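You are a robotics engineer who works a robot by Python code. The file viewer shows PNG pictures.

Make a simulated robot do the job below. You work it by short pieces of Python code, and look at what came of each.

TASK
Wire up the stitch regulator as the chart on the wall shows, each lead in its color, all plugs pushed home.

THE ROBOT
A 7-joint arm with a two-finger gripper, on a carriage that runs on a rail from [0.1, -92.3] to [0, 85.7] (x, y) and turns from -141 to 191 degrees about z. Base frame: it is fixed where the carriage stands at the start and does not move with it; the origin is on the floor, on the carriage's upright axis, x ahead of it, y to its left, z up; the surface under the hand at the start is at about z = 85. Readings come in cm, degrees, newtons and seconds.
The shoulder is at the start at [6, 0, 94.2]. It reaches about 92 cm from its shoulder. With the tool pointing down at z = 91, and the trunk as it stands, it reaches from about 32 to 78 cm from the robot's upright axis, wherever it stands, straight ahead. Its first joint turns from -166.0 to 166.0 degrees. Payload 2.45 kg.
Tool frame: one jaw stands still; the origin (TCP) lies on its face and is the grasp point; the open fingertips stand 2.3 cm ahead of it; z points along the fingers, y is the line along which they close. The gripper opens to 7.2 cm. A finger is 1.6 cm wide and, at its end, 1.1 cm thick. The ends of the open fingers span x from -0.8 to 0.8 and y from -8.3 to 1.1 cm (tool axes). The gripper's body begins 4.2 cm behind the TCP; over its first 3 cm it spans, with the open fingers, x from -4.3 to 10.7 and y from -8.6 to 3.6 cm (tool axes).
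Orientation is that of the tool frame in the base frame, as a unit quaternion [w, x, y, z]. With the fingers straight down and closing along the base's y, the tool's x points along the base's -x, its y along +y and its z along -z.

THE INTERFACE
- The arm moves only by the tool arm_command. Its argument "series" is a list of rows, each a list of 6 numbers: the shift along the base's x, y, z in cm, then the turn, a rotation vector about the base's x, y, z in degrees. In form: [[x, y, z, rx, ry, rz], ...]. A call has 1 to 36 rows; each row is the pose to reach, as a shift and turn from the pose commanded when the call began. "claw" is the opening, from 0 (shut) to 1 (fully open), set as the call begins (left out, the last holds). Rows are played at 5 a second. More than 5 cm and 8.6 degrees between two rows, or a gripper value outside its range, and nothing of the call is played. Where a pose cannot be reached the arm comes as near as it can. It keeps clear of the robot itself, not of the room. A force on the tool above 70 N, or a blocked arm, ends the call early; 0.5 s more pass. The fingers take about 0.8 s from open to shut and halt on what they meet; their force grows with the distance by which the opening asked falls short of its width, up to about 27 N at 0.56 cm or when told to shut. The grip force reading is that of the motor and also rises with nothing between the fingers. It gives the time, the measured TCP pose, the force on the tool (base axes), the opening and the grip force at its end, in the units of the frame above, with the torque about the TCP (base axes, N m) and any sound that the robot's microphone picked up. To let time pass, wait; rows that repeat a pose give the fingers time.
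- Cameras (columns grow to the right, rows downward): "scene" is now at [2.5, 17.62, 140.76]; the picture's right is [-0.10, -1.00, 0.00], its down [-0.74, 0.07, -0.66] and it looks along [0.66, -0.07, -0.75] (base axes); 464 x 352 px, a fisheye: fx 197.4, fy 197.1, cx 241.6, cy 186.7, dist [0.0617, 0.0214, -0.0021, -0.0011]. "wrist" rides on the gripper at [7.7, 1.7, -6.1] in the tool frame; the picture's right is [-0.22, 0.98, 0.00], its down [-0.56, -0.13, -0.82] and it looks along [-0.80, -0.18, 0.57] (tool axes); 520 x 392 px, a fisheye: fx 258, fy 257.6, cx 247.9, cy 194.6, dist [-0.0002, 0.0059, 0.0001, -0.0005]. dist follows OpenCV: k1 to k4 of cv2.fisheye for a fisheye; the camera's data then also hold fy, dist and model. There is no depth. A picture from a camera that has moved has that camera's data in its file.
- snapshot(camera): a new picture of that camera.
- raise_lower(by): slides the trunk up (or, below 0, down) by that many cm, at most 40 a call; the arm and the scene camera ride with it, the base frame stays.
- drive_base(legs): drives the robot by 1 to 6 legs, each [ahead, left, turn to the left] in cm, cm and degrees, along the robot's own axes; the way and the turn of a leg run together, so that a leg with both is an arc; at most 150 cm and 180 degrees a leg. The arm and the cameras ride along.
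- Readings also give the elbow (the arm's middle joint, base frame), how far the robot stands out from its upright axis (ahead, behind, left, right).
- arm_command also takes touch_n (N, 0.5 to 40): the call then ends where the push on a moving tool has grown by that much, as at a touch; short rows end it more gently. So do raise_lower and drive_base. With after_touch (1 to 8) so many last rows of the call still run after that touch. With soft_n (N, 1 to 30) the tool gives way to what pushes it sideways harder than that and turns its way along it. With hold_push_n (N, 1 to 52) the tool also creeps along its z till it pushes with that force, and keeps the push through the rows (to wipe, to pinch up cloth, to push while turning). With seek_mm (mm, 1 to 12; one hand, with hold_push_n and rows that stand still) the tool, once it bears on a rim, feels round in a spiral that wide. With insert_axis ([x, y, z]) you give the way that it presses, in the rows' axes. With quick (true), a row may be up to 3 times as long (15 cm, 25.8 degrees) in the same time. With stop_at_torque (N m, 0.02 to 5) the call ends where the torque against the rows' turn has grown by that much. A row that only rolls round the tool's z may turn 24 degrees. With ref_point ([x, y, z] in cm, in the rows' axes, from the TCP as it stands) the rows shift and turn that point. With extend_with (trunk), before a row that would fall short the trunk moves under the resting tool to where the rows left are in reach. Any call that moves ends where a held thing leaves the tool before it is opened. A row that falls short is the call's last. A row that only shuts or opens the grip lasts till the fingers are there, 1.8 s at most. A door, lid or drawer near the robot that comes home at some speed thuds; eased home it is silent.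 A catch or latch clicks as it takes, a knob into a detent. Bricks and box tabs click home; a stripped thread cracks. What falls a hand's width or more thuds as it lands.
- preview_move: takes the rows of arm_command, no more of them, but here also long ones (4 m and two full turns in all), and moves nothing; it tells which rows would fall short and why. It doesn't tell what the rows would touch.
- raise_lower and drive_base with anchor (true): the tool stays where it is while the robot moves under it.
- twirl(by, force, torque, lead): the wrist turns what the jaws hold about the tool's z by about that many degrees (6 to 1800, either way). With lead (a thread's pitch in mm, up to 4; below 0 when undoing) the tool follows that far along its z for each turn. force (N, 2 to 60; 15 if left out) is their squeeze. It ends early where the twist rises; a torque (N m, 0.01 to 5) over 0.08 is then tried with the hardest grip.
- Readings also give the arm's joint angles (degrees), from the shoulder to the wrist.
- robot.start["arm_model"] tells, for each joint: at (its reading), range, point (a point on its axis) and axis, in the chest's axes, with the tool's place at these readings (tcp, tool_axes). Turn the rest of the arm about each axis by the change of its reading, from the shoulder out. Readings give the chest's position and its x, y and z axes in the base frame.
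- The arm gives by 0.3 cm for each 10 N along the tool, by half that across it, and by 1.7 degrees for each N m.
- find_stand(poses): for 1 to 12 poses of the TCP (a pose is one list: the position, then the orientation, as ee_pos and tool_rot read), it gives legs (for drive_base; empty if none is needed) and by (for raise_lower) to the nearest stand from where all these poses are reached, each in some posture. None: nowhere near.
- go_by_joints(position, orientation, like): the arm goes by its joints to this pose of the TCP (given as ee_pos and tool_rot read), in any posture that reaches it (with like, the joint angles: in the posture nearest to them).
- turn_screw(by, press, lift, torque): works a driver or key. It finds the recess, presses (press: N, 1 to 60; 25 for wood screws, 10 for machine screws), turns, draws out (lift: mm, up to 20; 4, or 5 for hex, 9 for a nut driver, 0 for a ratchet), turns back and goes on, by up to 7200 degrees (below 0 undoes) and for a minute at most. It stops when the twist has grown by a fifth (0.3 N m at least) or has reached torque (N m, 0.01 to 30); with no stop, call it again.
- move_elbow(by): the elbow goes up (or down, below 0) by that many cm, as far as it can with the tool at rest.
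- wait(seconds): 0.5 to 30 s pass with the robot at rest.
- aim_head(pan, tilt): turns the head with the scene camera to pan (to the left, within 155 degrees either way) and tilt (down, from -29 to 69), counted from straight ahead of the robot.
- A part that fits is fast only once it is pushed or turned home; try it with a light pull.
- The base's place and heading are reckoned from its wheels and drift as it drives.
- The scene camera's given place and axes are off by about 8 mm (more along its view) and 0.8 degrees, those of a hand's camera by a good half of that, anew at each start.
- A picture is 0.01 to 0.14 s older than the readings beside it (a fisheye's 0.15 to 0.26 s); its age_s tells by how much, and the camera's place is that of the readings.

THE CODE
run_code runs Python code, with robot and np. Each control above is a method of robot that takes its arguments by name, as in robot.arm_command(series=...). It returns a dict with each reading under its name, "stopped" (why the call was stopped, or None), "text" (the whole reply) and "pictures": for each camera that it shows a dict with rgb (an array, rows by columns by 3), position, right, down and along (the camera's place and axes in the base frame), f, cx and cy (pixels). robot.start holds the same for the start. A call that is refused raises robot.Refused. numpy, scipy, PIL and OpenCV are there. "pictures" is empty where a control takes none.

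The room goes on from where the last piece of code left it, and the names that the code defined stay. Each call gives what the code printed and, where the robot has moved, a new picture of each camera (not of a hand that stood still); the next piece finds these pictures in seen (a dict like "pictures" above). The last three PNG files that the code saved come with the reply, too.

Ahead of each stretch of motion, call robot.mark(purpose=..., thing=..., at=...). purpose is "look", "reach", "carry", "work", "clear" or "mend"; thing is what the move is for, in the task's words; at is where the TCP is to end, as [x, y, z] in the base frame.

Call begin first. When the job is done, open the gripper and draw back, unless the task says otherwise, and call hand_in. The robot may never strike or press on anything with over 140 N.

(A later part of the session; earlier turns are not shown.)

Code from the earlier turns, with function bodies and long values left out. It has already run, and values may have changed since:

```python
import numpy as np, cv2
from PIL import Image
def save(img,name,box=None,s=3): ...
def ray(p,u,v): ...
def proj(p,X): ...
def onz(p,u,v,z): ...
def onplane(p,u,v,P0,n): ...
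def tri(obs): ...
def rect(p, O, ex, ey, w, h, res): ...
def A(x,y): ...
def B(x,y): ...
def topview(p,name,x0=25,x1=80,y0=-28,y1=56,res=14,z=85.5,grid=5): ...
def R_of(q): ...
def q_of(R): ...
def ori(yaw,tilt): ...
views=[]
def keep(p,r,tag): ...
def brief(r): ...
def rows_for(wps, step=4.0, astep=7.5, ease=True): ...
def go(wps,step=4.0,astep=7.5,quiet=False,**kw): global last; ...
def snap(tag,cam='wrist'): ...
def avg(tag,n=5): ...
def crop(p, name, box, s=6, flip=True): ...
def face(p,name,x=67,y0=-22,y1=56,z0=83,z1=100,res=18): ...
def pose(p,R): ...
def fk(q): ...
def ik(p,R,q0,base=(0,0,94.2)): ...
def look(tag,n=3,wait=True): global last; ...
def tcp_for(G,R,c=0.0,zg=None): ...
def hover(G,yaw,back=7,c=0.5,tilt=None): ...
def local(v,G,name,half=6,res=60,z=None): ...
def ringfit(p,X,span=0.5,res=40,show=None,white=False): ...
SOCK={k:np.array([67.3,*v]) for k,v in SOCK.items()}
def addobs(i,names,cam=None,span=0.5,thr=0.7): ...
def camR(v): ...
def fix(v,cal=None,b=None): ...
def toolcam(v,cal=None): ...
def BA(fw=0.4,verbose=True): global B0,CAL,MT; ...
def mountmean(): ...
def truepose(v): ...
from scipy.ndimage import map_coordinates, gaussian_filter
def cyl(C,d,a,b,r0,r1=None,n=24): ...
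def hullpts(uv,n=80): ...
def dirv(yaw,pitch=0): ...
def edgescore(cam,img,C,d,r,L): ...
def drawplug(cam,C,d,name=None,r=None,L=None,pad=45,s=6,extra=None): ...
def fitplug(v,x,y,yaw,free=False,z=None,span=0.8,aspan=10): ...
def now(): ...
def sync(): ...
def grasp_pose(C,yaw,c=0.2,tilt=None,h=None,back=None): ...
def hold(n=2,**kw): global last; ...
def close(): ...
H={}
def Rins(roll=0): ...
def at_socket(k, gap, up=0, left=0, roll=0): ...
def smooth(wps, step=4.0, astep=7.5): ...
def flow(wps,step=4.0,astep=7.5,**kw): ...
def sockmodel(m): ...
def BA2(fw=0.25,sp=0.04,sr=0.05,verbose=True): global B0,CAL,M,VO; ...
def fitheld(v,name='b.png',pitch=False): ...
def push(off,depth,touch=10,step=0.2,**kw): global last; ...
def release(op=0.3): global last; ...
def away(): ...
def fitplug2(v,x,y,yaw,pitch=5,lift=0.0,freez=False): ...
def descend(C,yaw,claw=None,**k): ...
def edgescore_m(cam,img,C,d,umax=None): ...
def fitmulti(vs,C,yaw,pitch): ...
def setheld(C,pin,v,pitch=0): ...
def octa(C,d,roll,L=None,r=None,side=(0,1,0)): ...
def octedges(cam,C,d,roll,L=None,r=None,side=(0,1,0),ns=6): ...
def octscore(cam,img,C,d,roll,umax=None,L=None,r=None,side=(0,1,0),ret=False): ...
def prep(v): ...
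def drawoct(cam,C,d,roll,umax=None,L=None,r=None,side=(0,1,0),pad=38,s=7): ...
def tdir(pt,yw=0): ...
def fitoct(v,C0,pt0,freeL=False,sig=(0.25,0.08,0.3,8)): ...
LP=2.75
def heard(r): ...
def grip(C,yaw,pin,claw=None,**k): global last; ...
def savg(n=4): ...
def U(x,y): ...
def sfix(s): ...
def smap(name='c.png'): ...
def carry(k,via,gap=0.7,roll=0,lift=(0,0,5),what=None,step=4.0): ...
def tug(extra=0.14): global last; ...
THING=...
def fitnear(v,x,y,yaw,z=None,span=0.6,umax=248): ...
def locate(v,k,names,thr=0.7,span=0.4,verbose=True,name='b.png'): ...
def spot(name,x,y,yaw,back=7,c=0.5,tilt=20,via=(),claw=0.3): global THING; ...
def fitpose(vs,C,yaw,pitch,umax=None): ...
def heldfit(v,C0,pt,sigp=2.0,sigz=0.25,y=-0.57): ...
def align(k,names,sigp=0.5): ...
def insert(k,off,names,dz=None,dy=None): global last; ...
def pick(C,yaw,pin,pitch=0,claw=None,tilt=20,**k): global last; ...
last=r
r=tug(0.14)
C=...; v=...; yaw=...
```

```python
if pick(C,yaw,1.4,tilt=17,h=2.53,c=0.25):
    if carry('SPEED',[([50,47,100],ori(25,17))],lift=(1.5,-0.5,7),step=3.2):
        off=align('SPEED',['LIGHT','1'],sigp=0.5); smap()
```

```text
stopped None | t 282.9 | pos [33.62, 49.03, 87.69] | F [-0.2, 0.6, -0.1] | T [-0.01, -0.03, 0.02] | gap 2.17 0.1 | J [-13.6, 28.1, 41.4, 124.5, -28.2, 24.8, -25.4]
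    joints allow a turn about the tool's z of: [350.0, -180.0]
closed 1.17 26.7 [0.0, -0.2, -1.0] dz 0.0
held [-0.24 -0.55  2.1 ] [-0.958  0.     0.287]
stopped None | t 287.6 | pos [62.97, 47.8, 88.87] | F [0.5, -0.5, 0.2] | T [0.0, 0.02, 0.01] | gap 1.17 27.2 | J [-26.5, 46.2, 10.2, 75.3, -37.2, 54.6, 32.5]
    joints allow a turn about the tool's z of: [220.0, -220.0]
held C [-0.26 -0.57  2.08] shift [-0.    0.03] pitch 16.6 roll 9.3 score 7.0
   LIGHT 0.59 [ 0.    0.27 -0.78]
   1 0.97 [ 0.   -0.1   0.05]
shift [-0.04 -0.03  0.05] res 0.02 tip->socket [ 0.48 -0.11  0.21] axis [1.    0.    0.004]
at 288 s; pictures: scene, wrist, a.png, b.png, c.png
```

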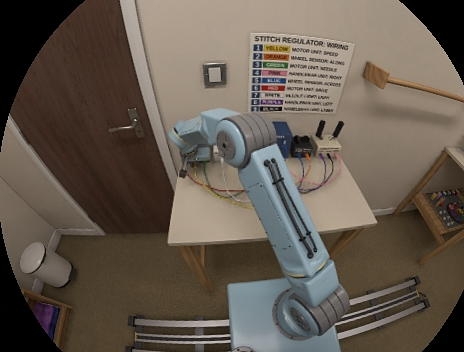

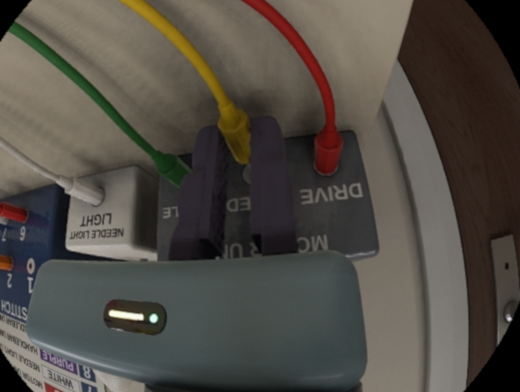

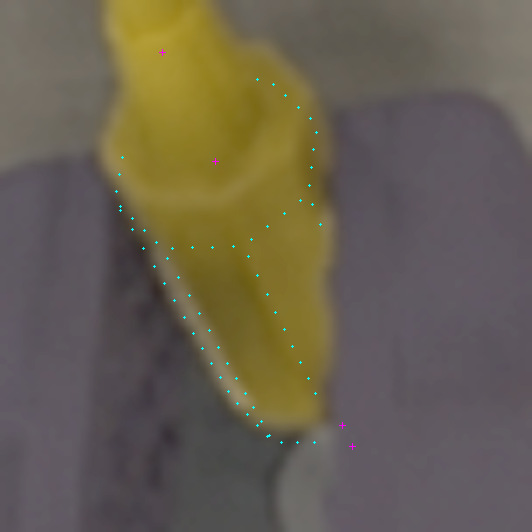

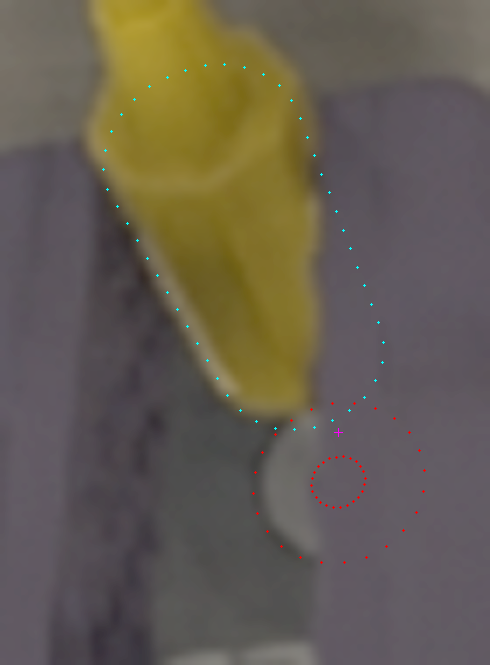

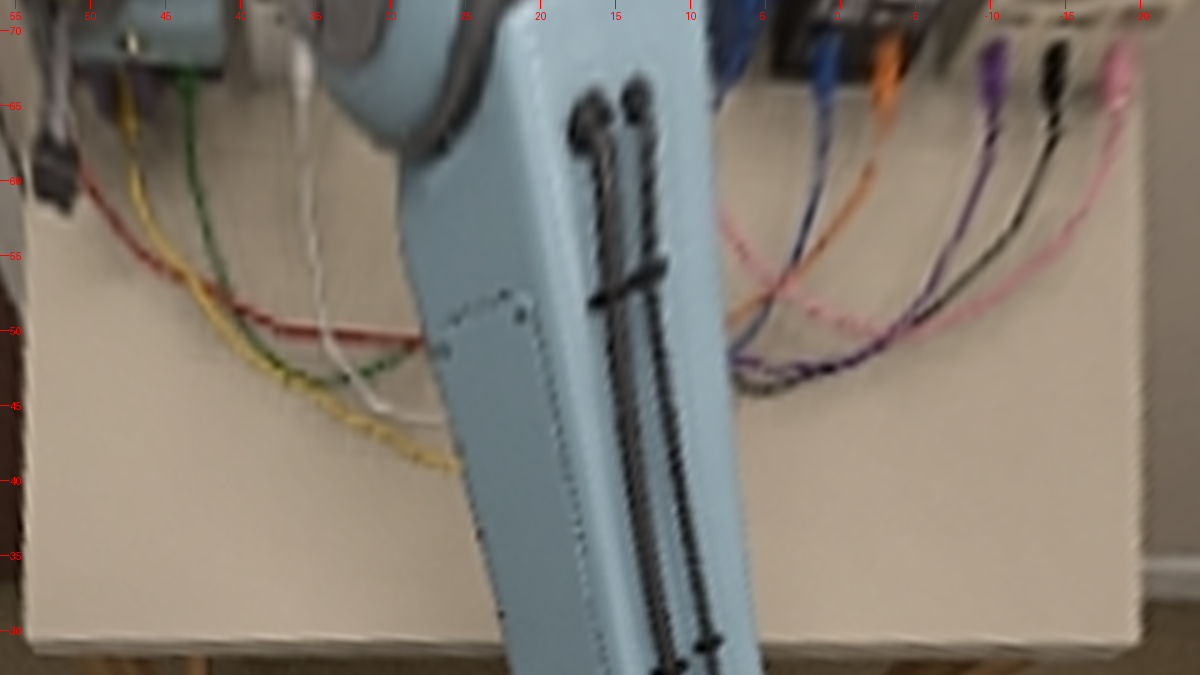

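```python
v=views[-1]
a=fitoct(v,[-0.05,-0.58,2.2],13,sig=(0.4,0.03,0.3,6)); b=heldfit(v,[0.1,-0.58,2.1],15,sigp=4,sigz=0.3)
Image.fromarray(np.hstack([a[2],b[2]])).save('a.png')
```

```text
oct C [-0.03 -0.58  2.06] pitch 13.7 roll 8.6 L,r None None score 8.14 [13.4, 13.5, 13.5, 13.8, 13.7]
held C [ 0.01 -0.57  2.02] shift [-0.    0.13] pitch 13.7 roll 8.9 score 8.15
at 288 s; pictures: a.png
```

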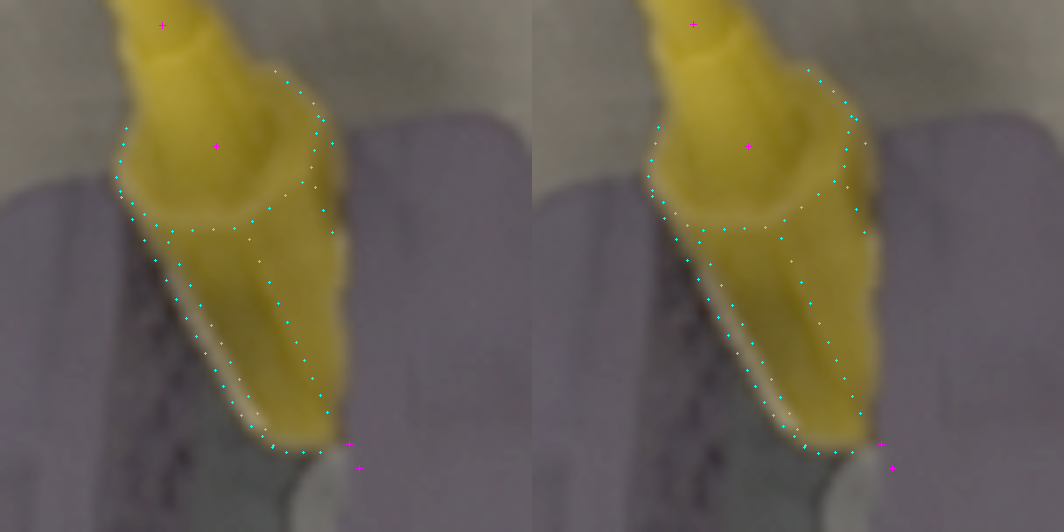

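```python
H.update(C=np.array([-0.05,-0.58,2.07]),d=tdir(14))
off=locate(v,'SPEED',['1'],verbose=False); off=off+[0,0.08,-0.07]
p,R=truepose(v); ref=R.apply(H['C']+H['d']*(LP/2+H['pin']))
robot.mark(purpose='carry',thing=THING+' to socket SPEED',at=list(map(float,at_socket('SPEED',0.35)[0])))
dx=max(0,off[0]-0.4)
r=robot.arm_command(series=[[dx/2,off[1]/2,off[2]/2,0,1.4,0],[dx,off[1],off[2],0,2.8,0]],ref_point=list(map(float,ref))); last=r; brief(r)
v=look('alSPEED2'); off=locate(v,'SPEED',['1'],verbose=False)
```

```text
shift [-0.04 -0.03  0.05] res 0.02 tip->socket [ 0.69 -0.1   0.13] axis [0.999 0.    0.049]
stopped None | t 288.8 | pos [63.45, 47.6, 89.18] | F [-0.9, 0.4, -0.8] | T [-0.04, -0.01, 0.03] | gap 1.17 26.9 | J [-25.3, 47.3, 11.5, 72.0, -36.3, 59.4, 28.1]
    joints allow a turn about the tool's z of: [240.0, -210.0]
shift [-0.02 -0.01  0.05] res 0.02 tip->socket [ 0.31  0.13 -0.03] axis [1.    0.001 0.001]
at 289 s; pictures: scene, wrist, b.png
```

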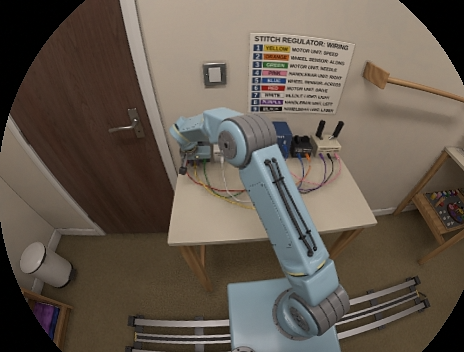

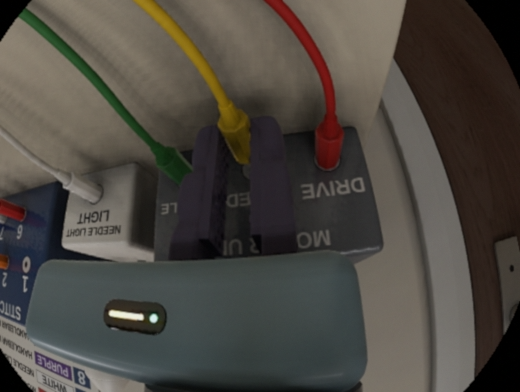

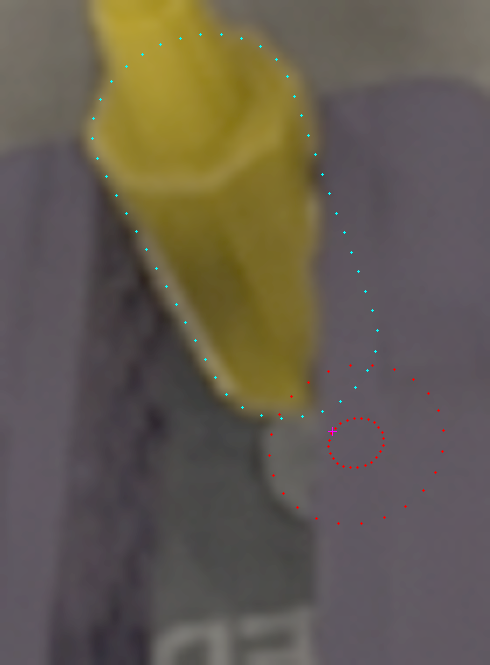

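```python
robot.mark(purpose='work',thing=THING+' into socket SPEED',at=list(map(float,at_socket('SPEED',-1.4)[0])))
r=robot.arm_command(series=[[x,0.09,-0.03,0,0,0] for x in (0.1,0.35,0.6,0.82)],touch_n=7); last=r; brief(r)
if r['stopped'] is None: r=push([0,0,0],1.4,touch=22,step=0.3)
v=look('inSPEED'); print(last.get('mean force'),last['wrist_torque']); o=locate(v,'SPEED',['1'],verbose=False)
```

```text
stopped None | t 290.4 | pos [64.21, 47.69, 89.28] | F [-3.2, 0.8, 0.9] | T [-0.02, 0.05, -0.01] | gap 1.17 27.4 | J [-25.2, 48.2, 11.6, 70.1, -36.4, 60.6, 27.0]
    joints allow a turn about the tool's z of: [240.0, -210.0]
stopped None | t 291.7 | pos [65.02, 47.76, 89.16] | F [-11.9, 0.3, 2.3] | T [-0.03, 0.23, -0.09] | gap 1.17 27.2 | J [-24.9, 50.0, 11.5, 66.4, -36.5, 63.3, 24.8]
    joints allow a turn about the tool's z of: [220.0, -210.0]
    heard: snap
[-12.95, 0.28, 2.42] [-0.02, 0.22, -0.08]
shift [-0.17 -0.06  0.12] res 0.05 tip->socket [-1.29 -0.12 -0.07] axis [ 1.    -0.002 -0.009]
at 292 s; pictures: scene, wrist, b.png
```

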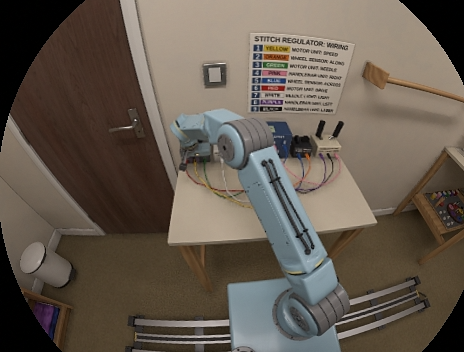

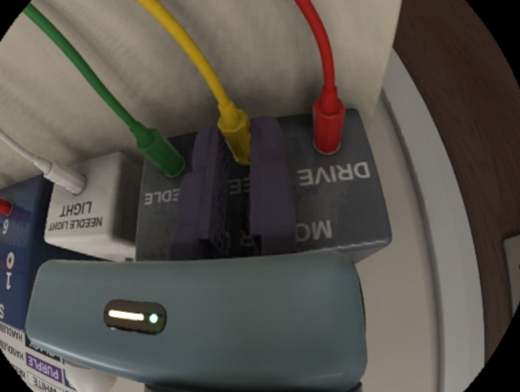

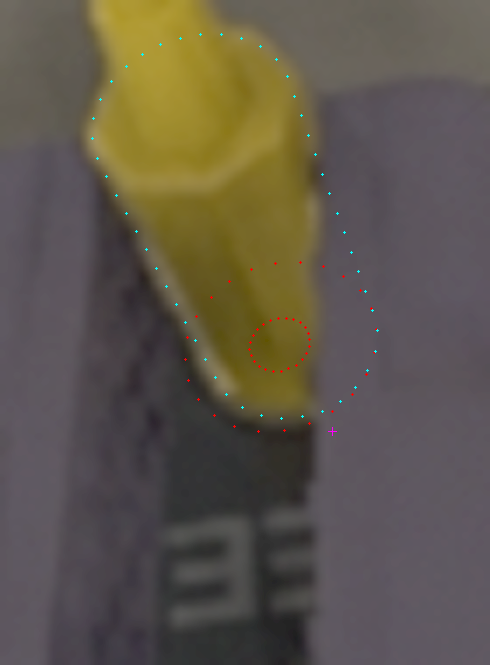

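```python
r=tug(0.18)
if not heard(r):
    release(0.28)
    v=spot('yellow lead, right plug',35.3,10.8,-108,tilt=15,back=8,via=[([49,33,102],ori(-50,15))],claw=0.3)
    smap();
```

```text
tug 0.63 F [4.2, 3.4, -0.8] [64.99, 47.74, 89.14] []
opened 1.93 [-0.1, 1.8, 0.3] []
stopped None | t 297.5 | pos [37.16, 12.85, 95.04] | F [0.9, -0.3, -0.4] | T [-0.01, 0.01, -0.02] | gap 2.16 0.0 | J [-21.2, 6.6, -18.6, 131.5, -30.5, 57.4, 106.3]
    joints allow a turn about the tool's z of: [70.0, -280.0]
at 298 s; pictures: scene, wrist, a.png, c.png
```

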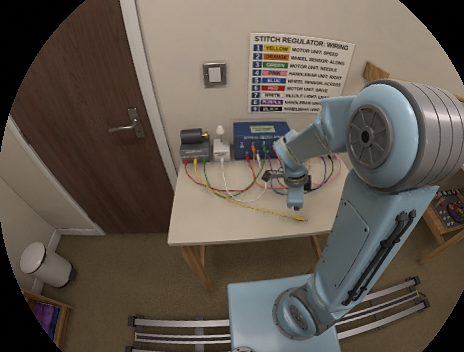

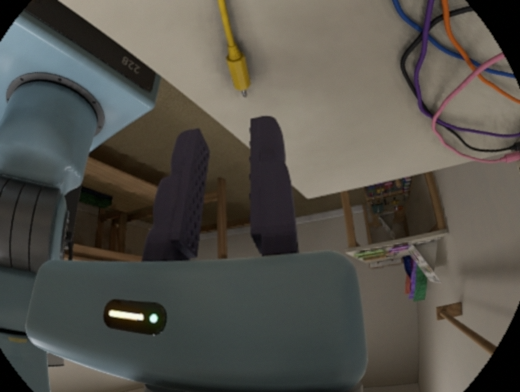

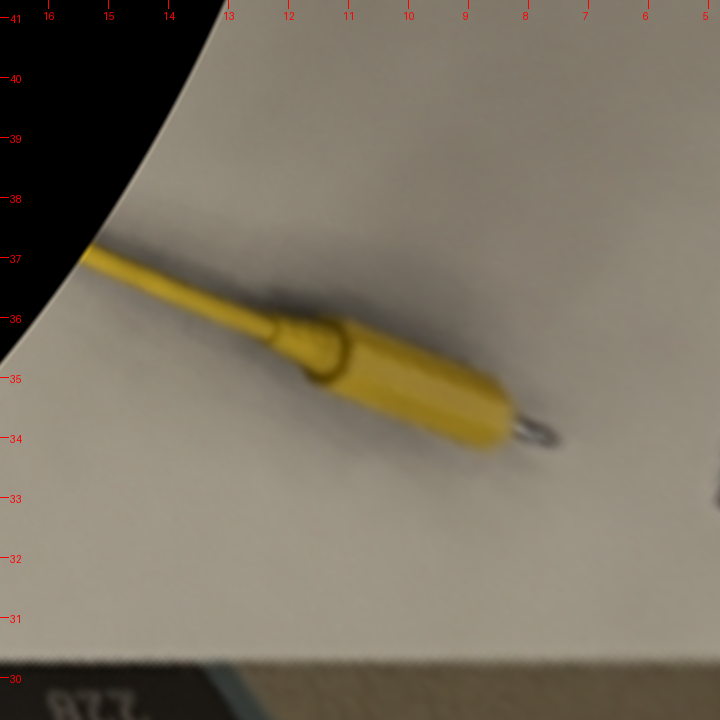

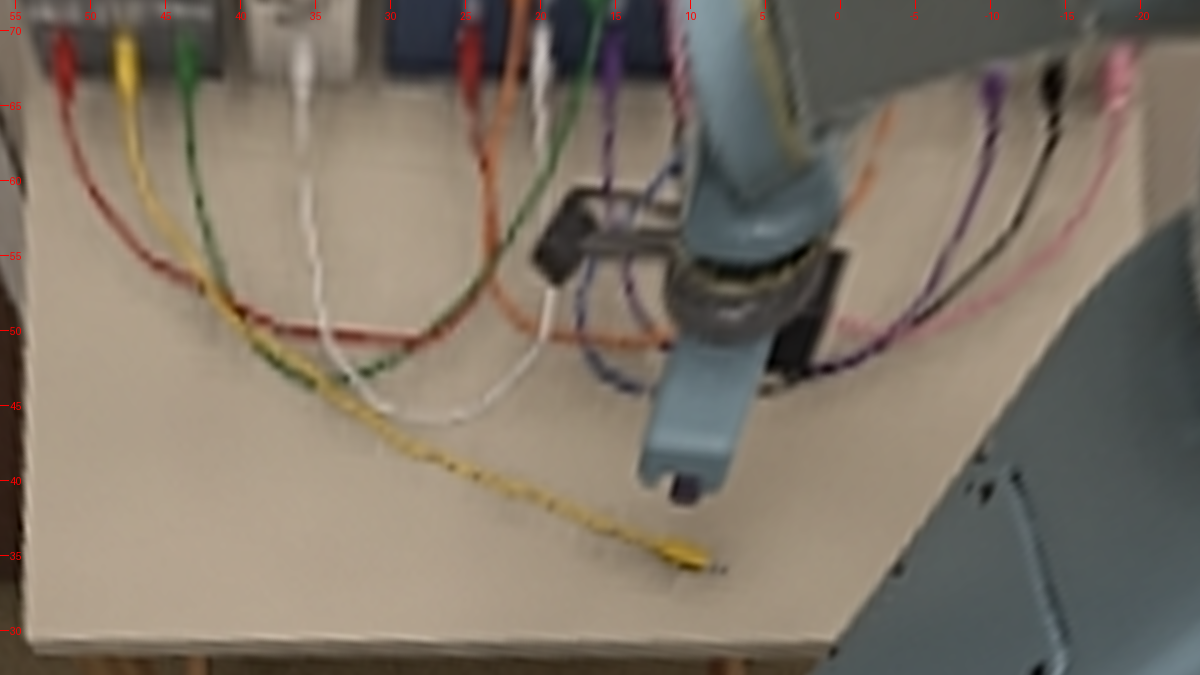

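```python
C,yaw,im=fitplug(v,34.95,10.2,-112.5,span=0.4,aspan=0)
if pick(C,yaw,1.4,tilt=18,h=2.48,c=0.25,back=0.45):
    if carry('1',[([47,22,102],ori(-45,18))],lift=(1.5,2,6),step=3.8):
        v=look('al1'); Ch,d,im=heldfit(v,H['C'],18,sigp=2.5,sigz=0.25); H.update(C=Ch,d=d); Image.fromarray(im).save('a.png')
        off=locate(v,'1',[]); smap()
```

```text
plug [34.98 10.14 85.71] yaw -111.4 r 0.61 L 2.75 score 13.0
stopped None | t 299.4 | pos [36.26, 10.92, 87.86] | F [-0.7, 0.6, 0.5] | T [0.01, -0.01, 0.03] | gap 2.16 0.1 | J [-20.1, 16.2, -20.4, 138.0, -30.3, 40.8, 118.4]
    joints allow a turn about the tool's z of: [230.0, -310.0]
closed 1.17 26.7 [-0.9, 0.0, 2.7] dz -0.25
held [-0.48 -0.55  2.2 ] [-0.95   0.     0.312]
stopped None | t 304.2 | pos [62.56, 27.69, 94.36] | F [0.2, -0.6, -0.2] | T [-0.01, 0.02, 0.01] | gap 1.17 26.8 | J [-10.1, 30.6, 5.5, 94.8, -23.1, 43.8, 11.5]
    joints allow a turn about the tool's z of: [280.0, -210.0]
held C [-0.47 -0.57  2.2 ] shift [ 0.   -0.01] pitch 17.6 roll -10.6 score 8.01
shift [0. 0. 0.] res None tip->socket [ 0.64  0.23 -0.02] axis [ 1.    -0.001  0.012]
at 305 s; pictures: scene, wrist, a.png, b.png, c.png
```

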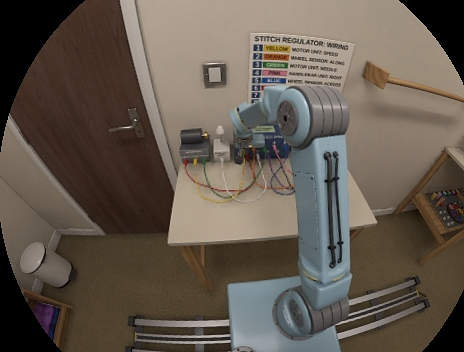

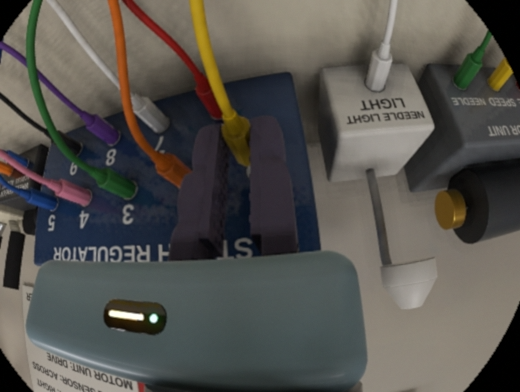

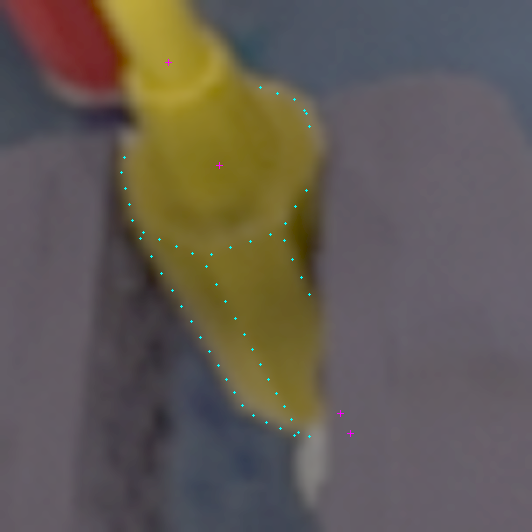

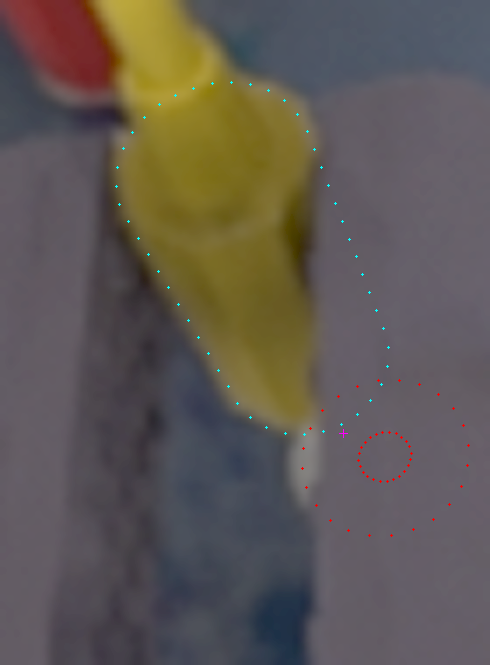

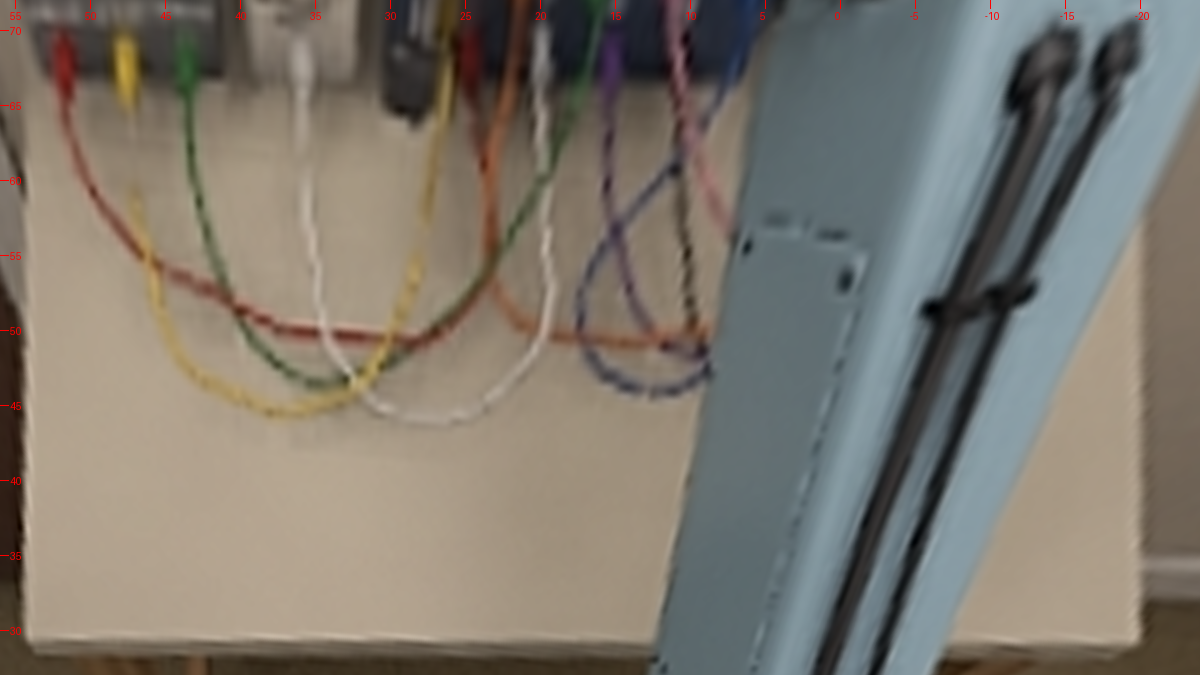

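```python
ok,o=insert('1',off,[],dy=0.13,dz=-0.01)
```

```text
stopped None | t 305.8 | pos [63.59, 27.9, 94.44] | F [-4.6, -1.8, 1.8] | T [-0.05, 0.03, -0.13] | gap 1.17 26.5 | J [-10.4, 31.8, 5.2, 92.3, -23.5, 45.2, 11.3]
    joints allow a turn about the tool's z of: [270.0, -210.0]
stopped None | t 307.2 | pos [64.65, 27.69, 94.36] | F [-18.5, -4.4, 3.6] | T [-0.13, 0.37, -0.2] | gap 1.17 27.3 | J [-10.2, 33.6, 5.3, 89.0, -23.8, 48.0, 9.8]
    joints allow a turn about the tool's z of: [270.0, -200.0]
    heard: snap
mean F [-19.96, -4.46, 3.62] []
shift [0. 0. 0.] res None tip->socket [-1.37 -0.07 -0.02] axis [ 1.    -0.01  -0.003]
at 308 s; pictures: scene, wrist, b.png
```

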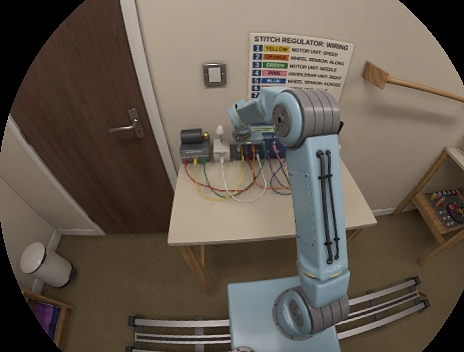

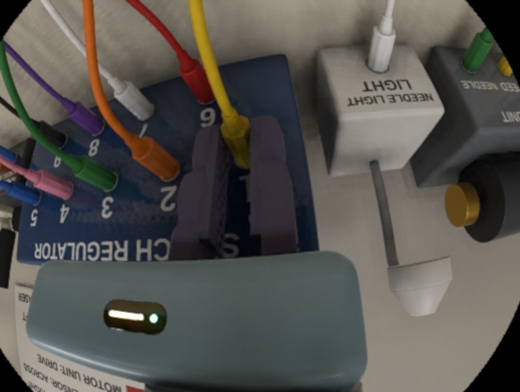

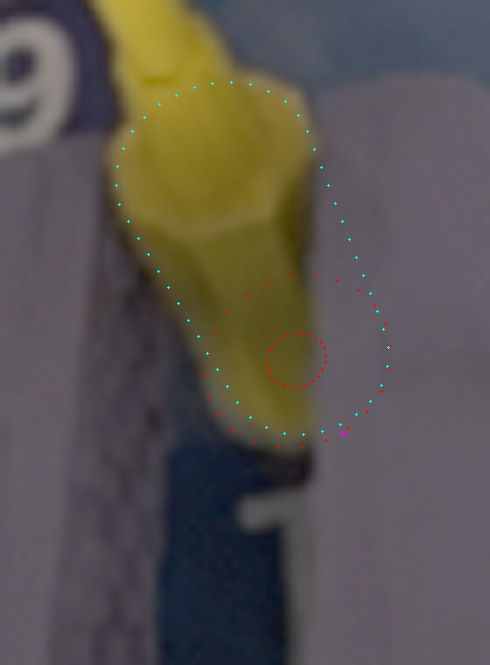

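```python
r=tug(0.12)
if not heard(r):
    release(0.28)
    w=away(); robot.mark(purpose='clear',thing='stitch regulator',at=[53,17,110])
    flow(w+[([53,17,110],ori(0,18))],claw=0.4)
    v=look('final',n=5)
    Image.fromarray(np.vstack([face(fix(v),None,67.05,16,56,80,99,34),face(fix(v),None,67.05,-22,18,80,99,34)])).save('a.png')
    save(v['rgb'][::-1,::-1][170:392].copy(),'b.png',None,2.8); smap()
```

```text
tug 0.82 F [5.1, -1.8, 1.2] [64.61, 27.66, 94.31] []
opened 1.94 [-0.8, 0.8, 0.5] []
stopped None | t 311.2 | pos [52.87, 17.06, 110.31] | F [0.8, 0.1, -0.2] | T [-0.05, 0.0, 0.01] | gap 2.83 0.0 | J [1.6, 7.7, 5.3, 100.4, -19.2, 63.0, -12.2]
    joints allow a turn about the tool's z of: [190.0, -160.0]
at 312 s; pictures: scene, wrist, a.png, b.png, c.png
```

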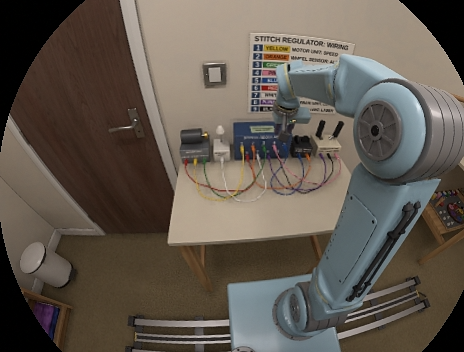

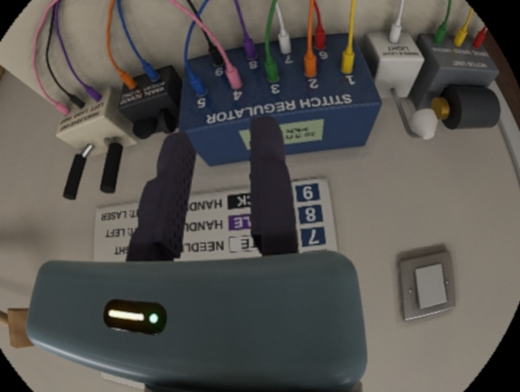

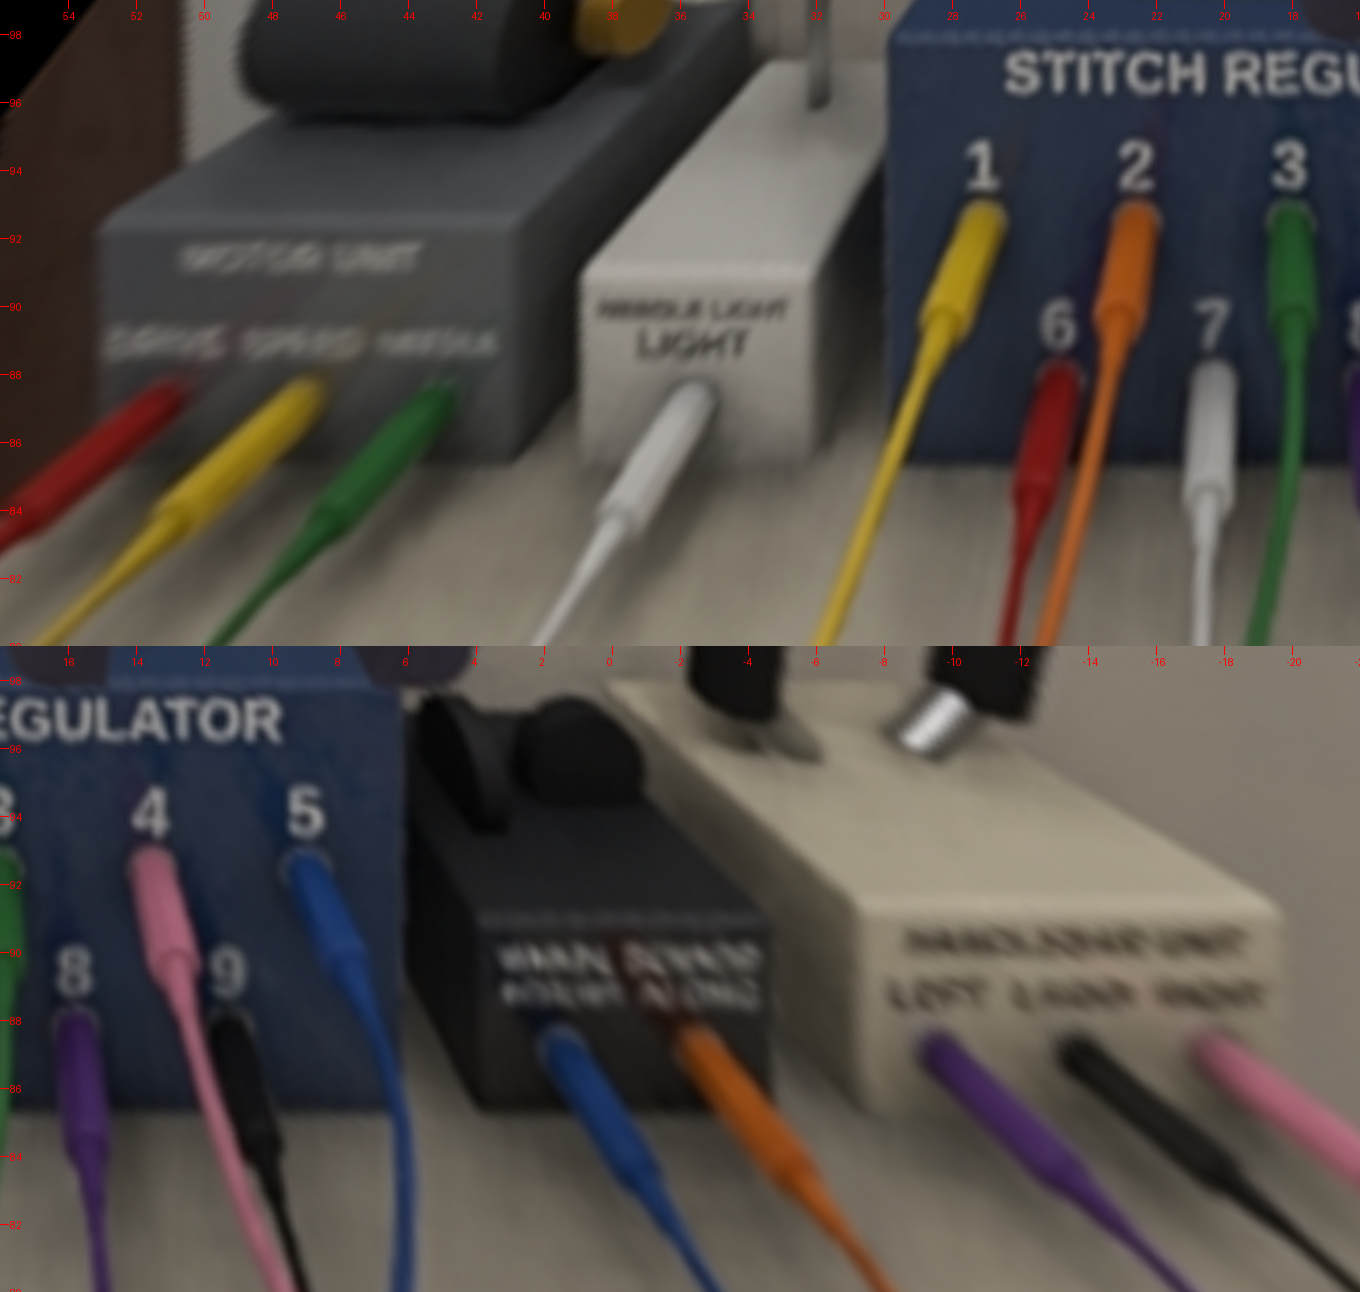

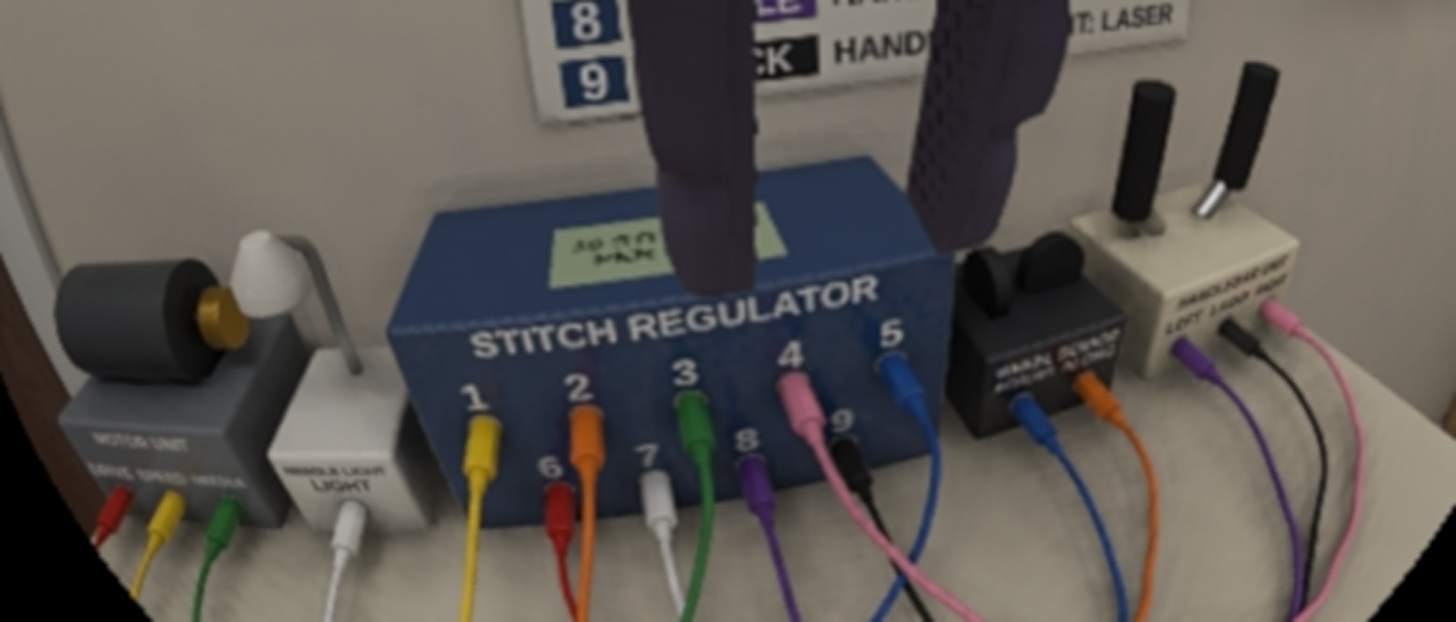

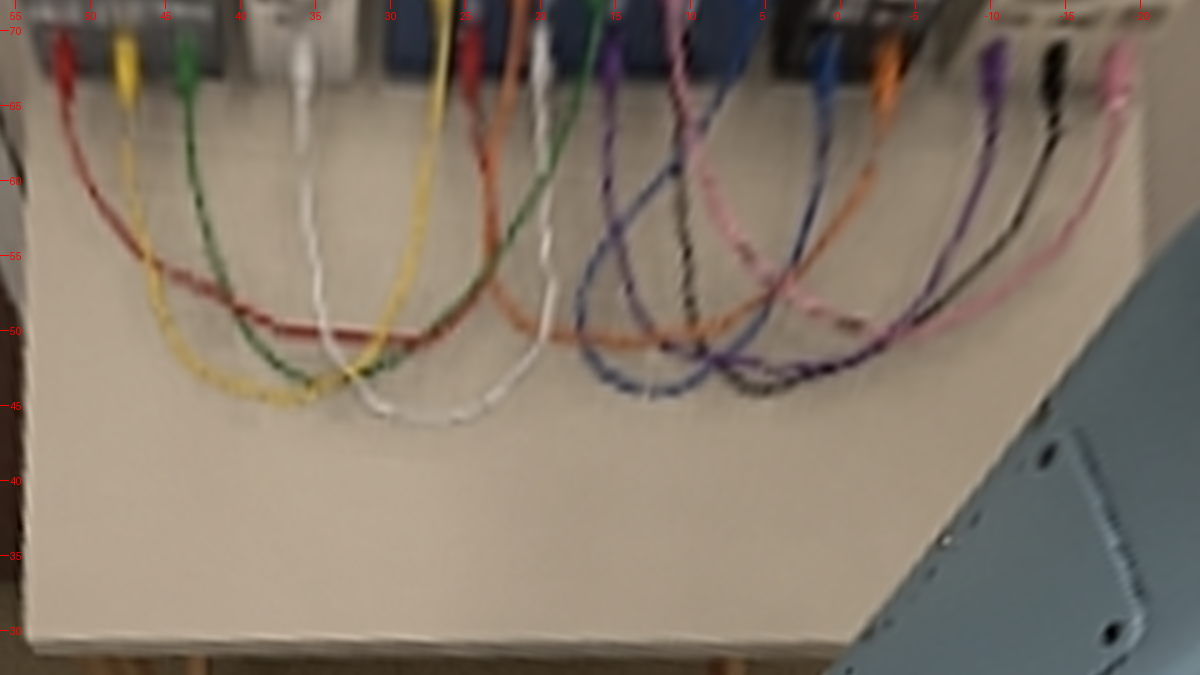

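```python
cam=fix(v); img=gaussian_filter(v['rgb'].astype(float),(0.5,0.5,0)); tiles=[]
order=['DRIVE','SPEED','NEEDLE','LIGHT','1','2','3','4','5','6','7','8','9','ACROSS','ALONG','LEFT','LASER','RIGHT']
ex=np.array([1.,0,0])
for k in order:
    tiles.append(drawplug(cam,SOCK[k]-ex*LP/2,ex,r=0.62,pad=26,s=4))
Image.fromarray(np.vstack([np.hstack(tiles[i:i+6]) for i in (0,6,12)])).save('a.png')
# top views on the plugs' own planes: rear ends should line up
def strip(p,z,y0,y1): return rect(p,[68,y1,z],[0,-1,0],[-1,0,0],y1-y0,6,17)
Image.fromarray(np.vstack([strip(cam,92.5,-22,56),strip(cam,87.8,-22,56),strip(cam,87.15,-22,56)])).save('b.png')
```

```text
at 312 s; pictures: a.png, b.png
```

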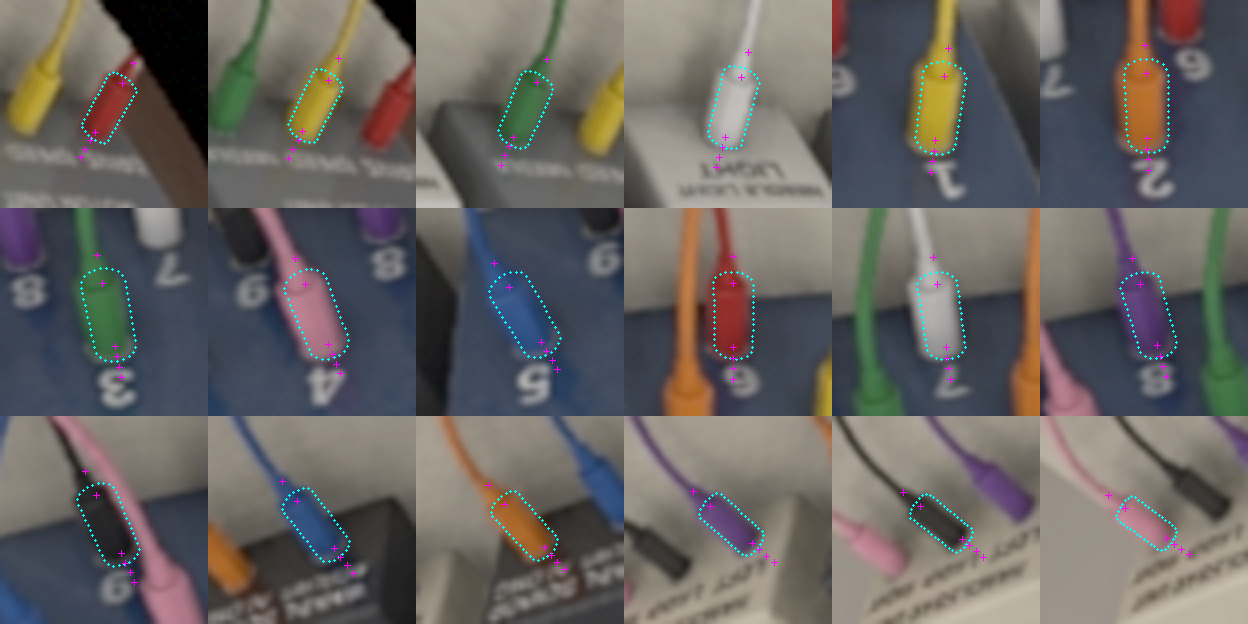

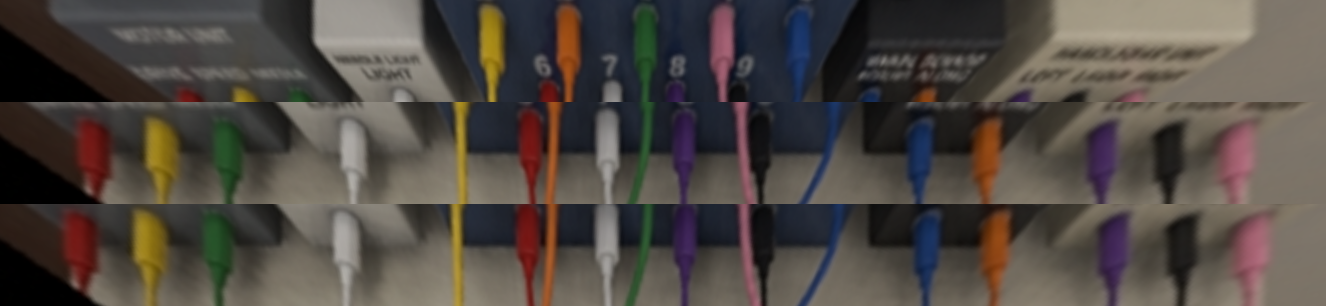

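```python
sync(); robot.mark(purpose='clear',thing='stitch regulator',at=[48,17,114])
flow([([48,17,114],ori(0,15))],step=2.5,claw=1.0)
```

```text
stopped None | t 312.9 | pos [48.29, 16.92, 113.49] | F [0.1, 0.3, -0.9] | T [0.01, 0.03, 0.0] | gap 7.23 0.1 | J [1.9, 2.1, 5.2, 100.6, -21.9, 73.7, -16.5]
    joints allow a turn about the tool's z of: [190.0, -150.0]
at 313 s; pictures: scene, wrist
```

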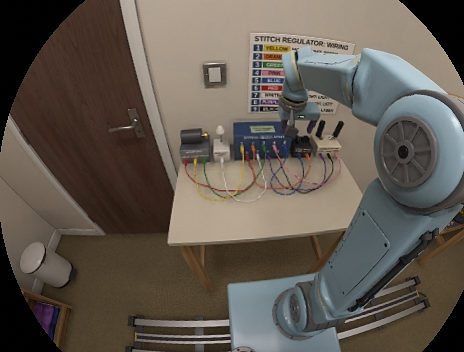

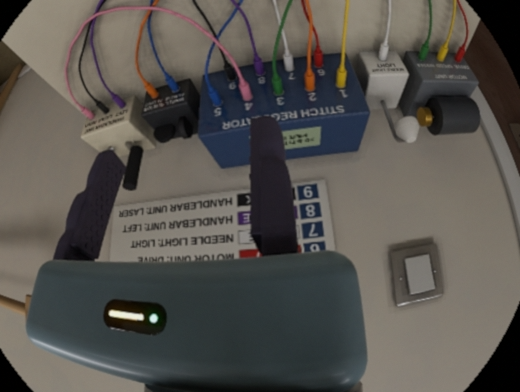

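Request:
hand_in()

```text
Handed in.
```

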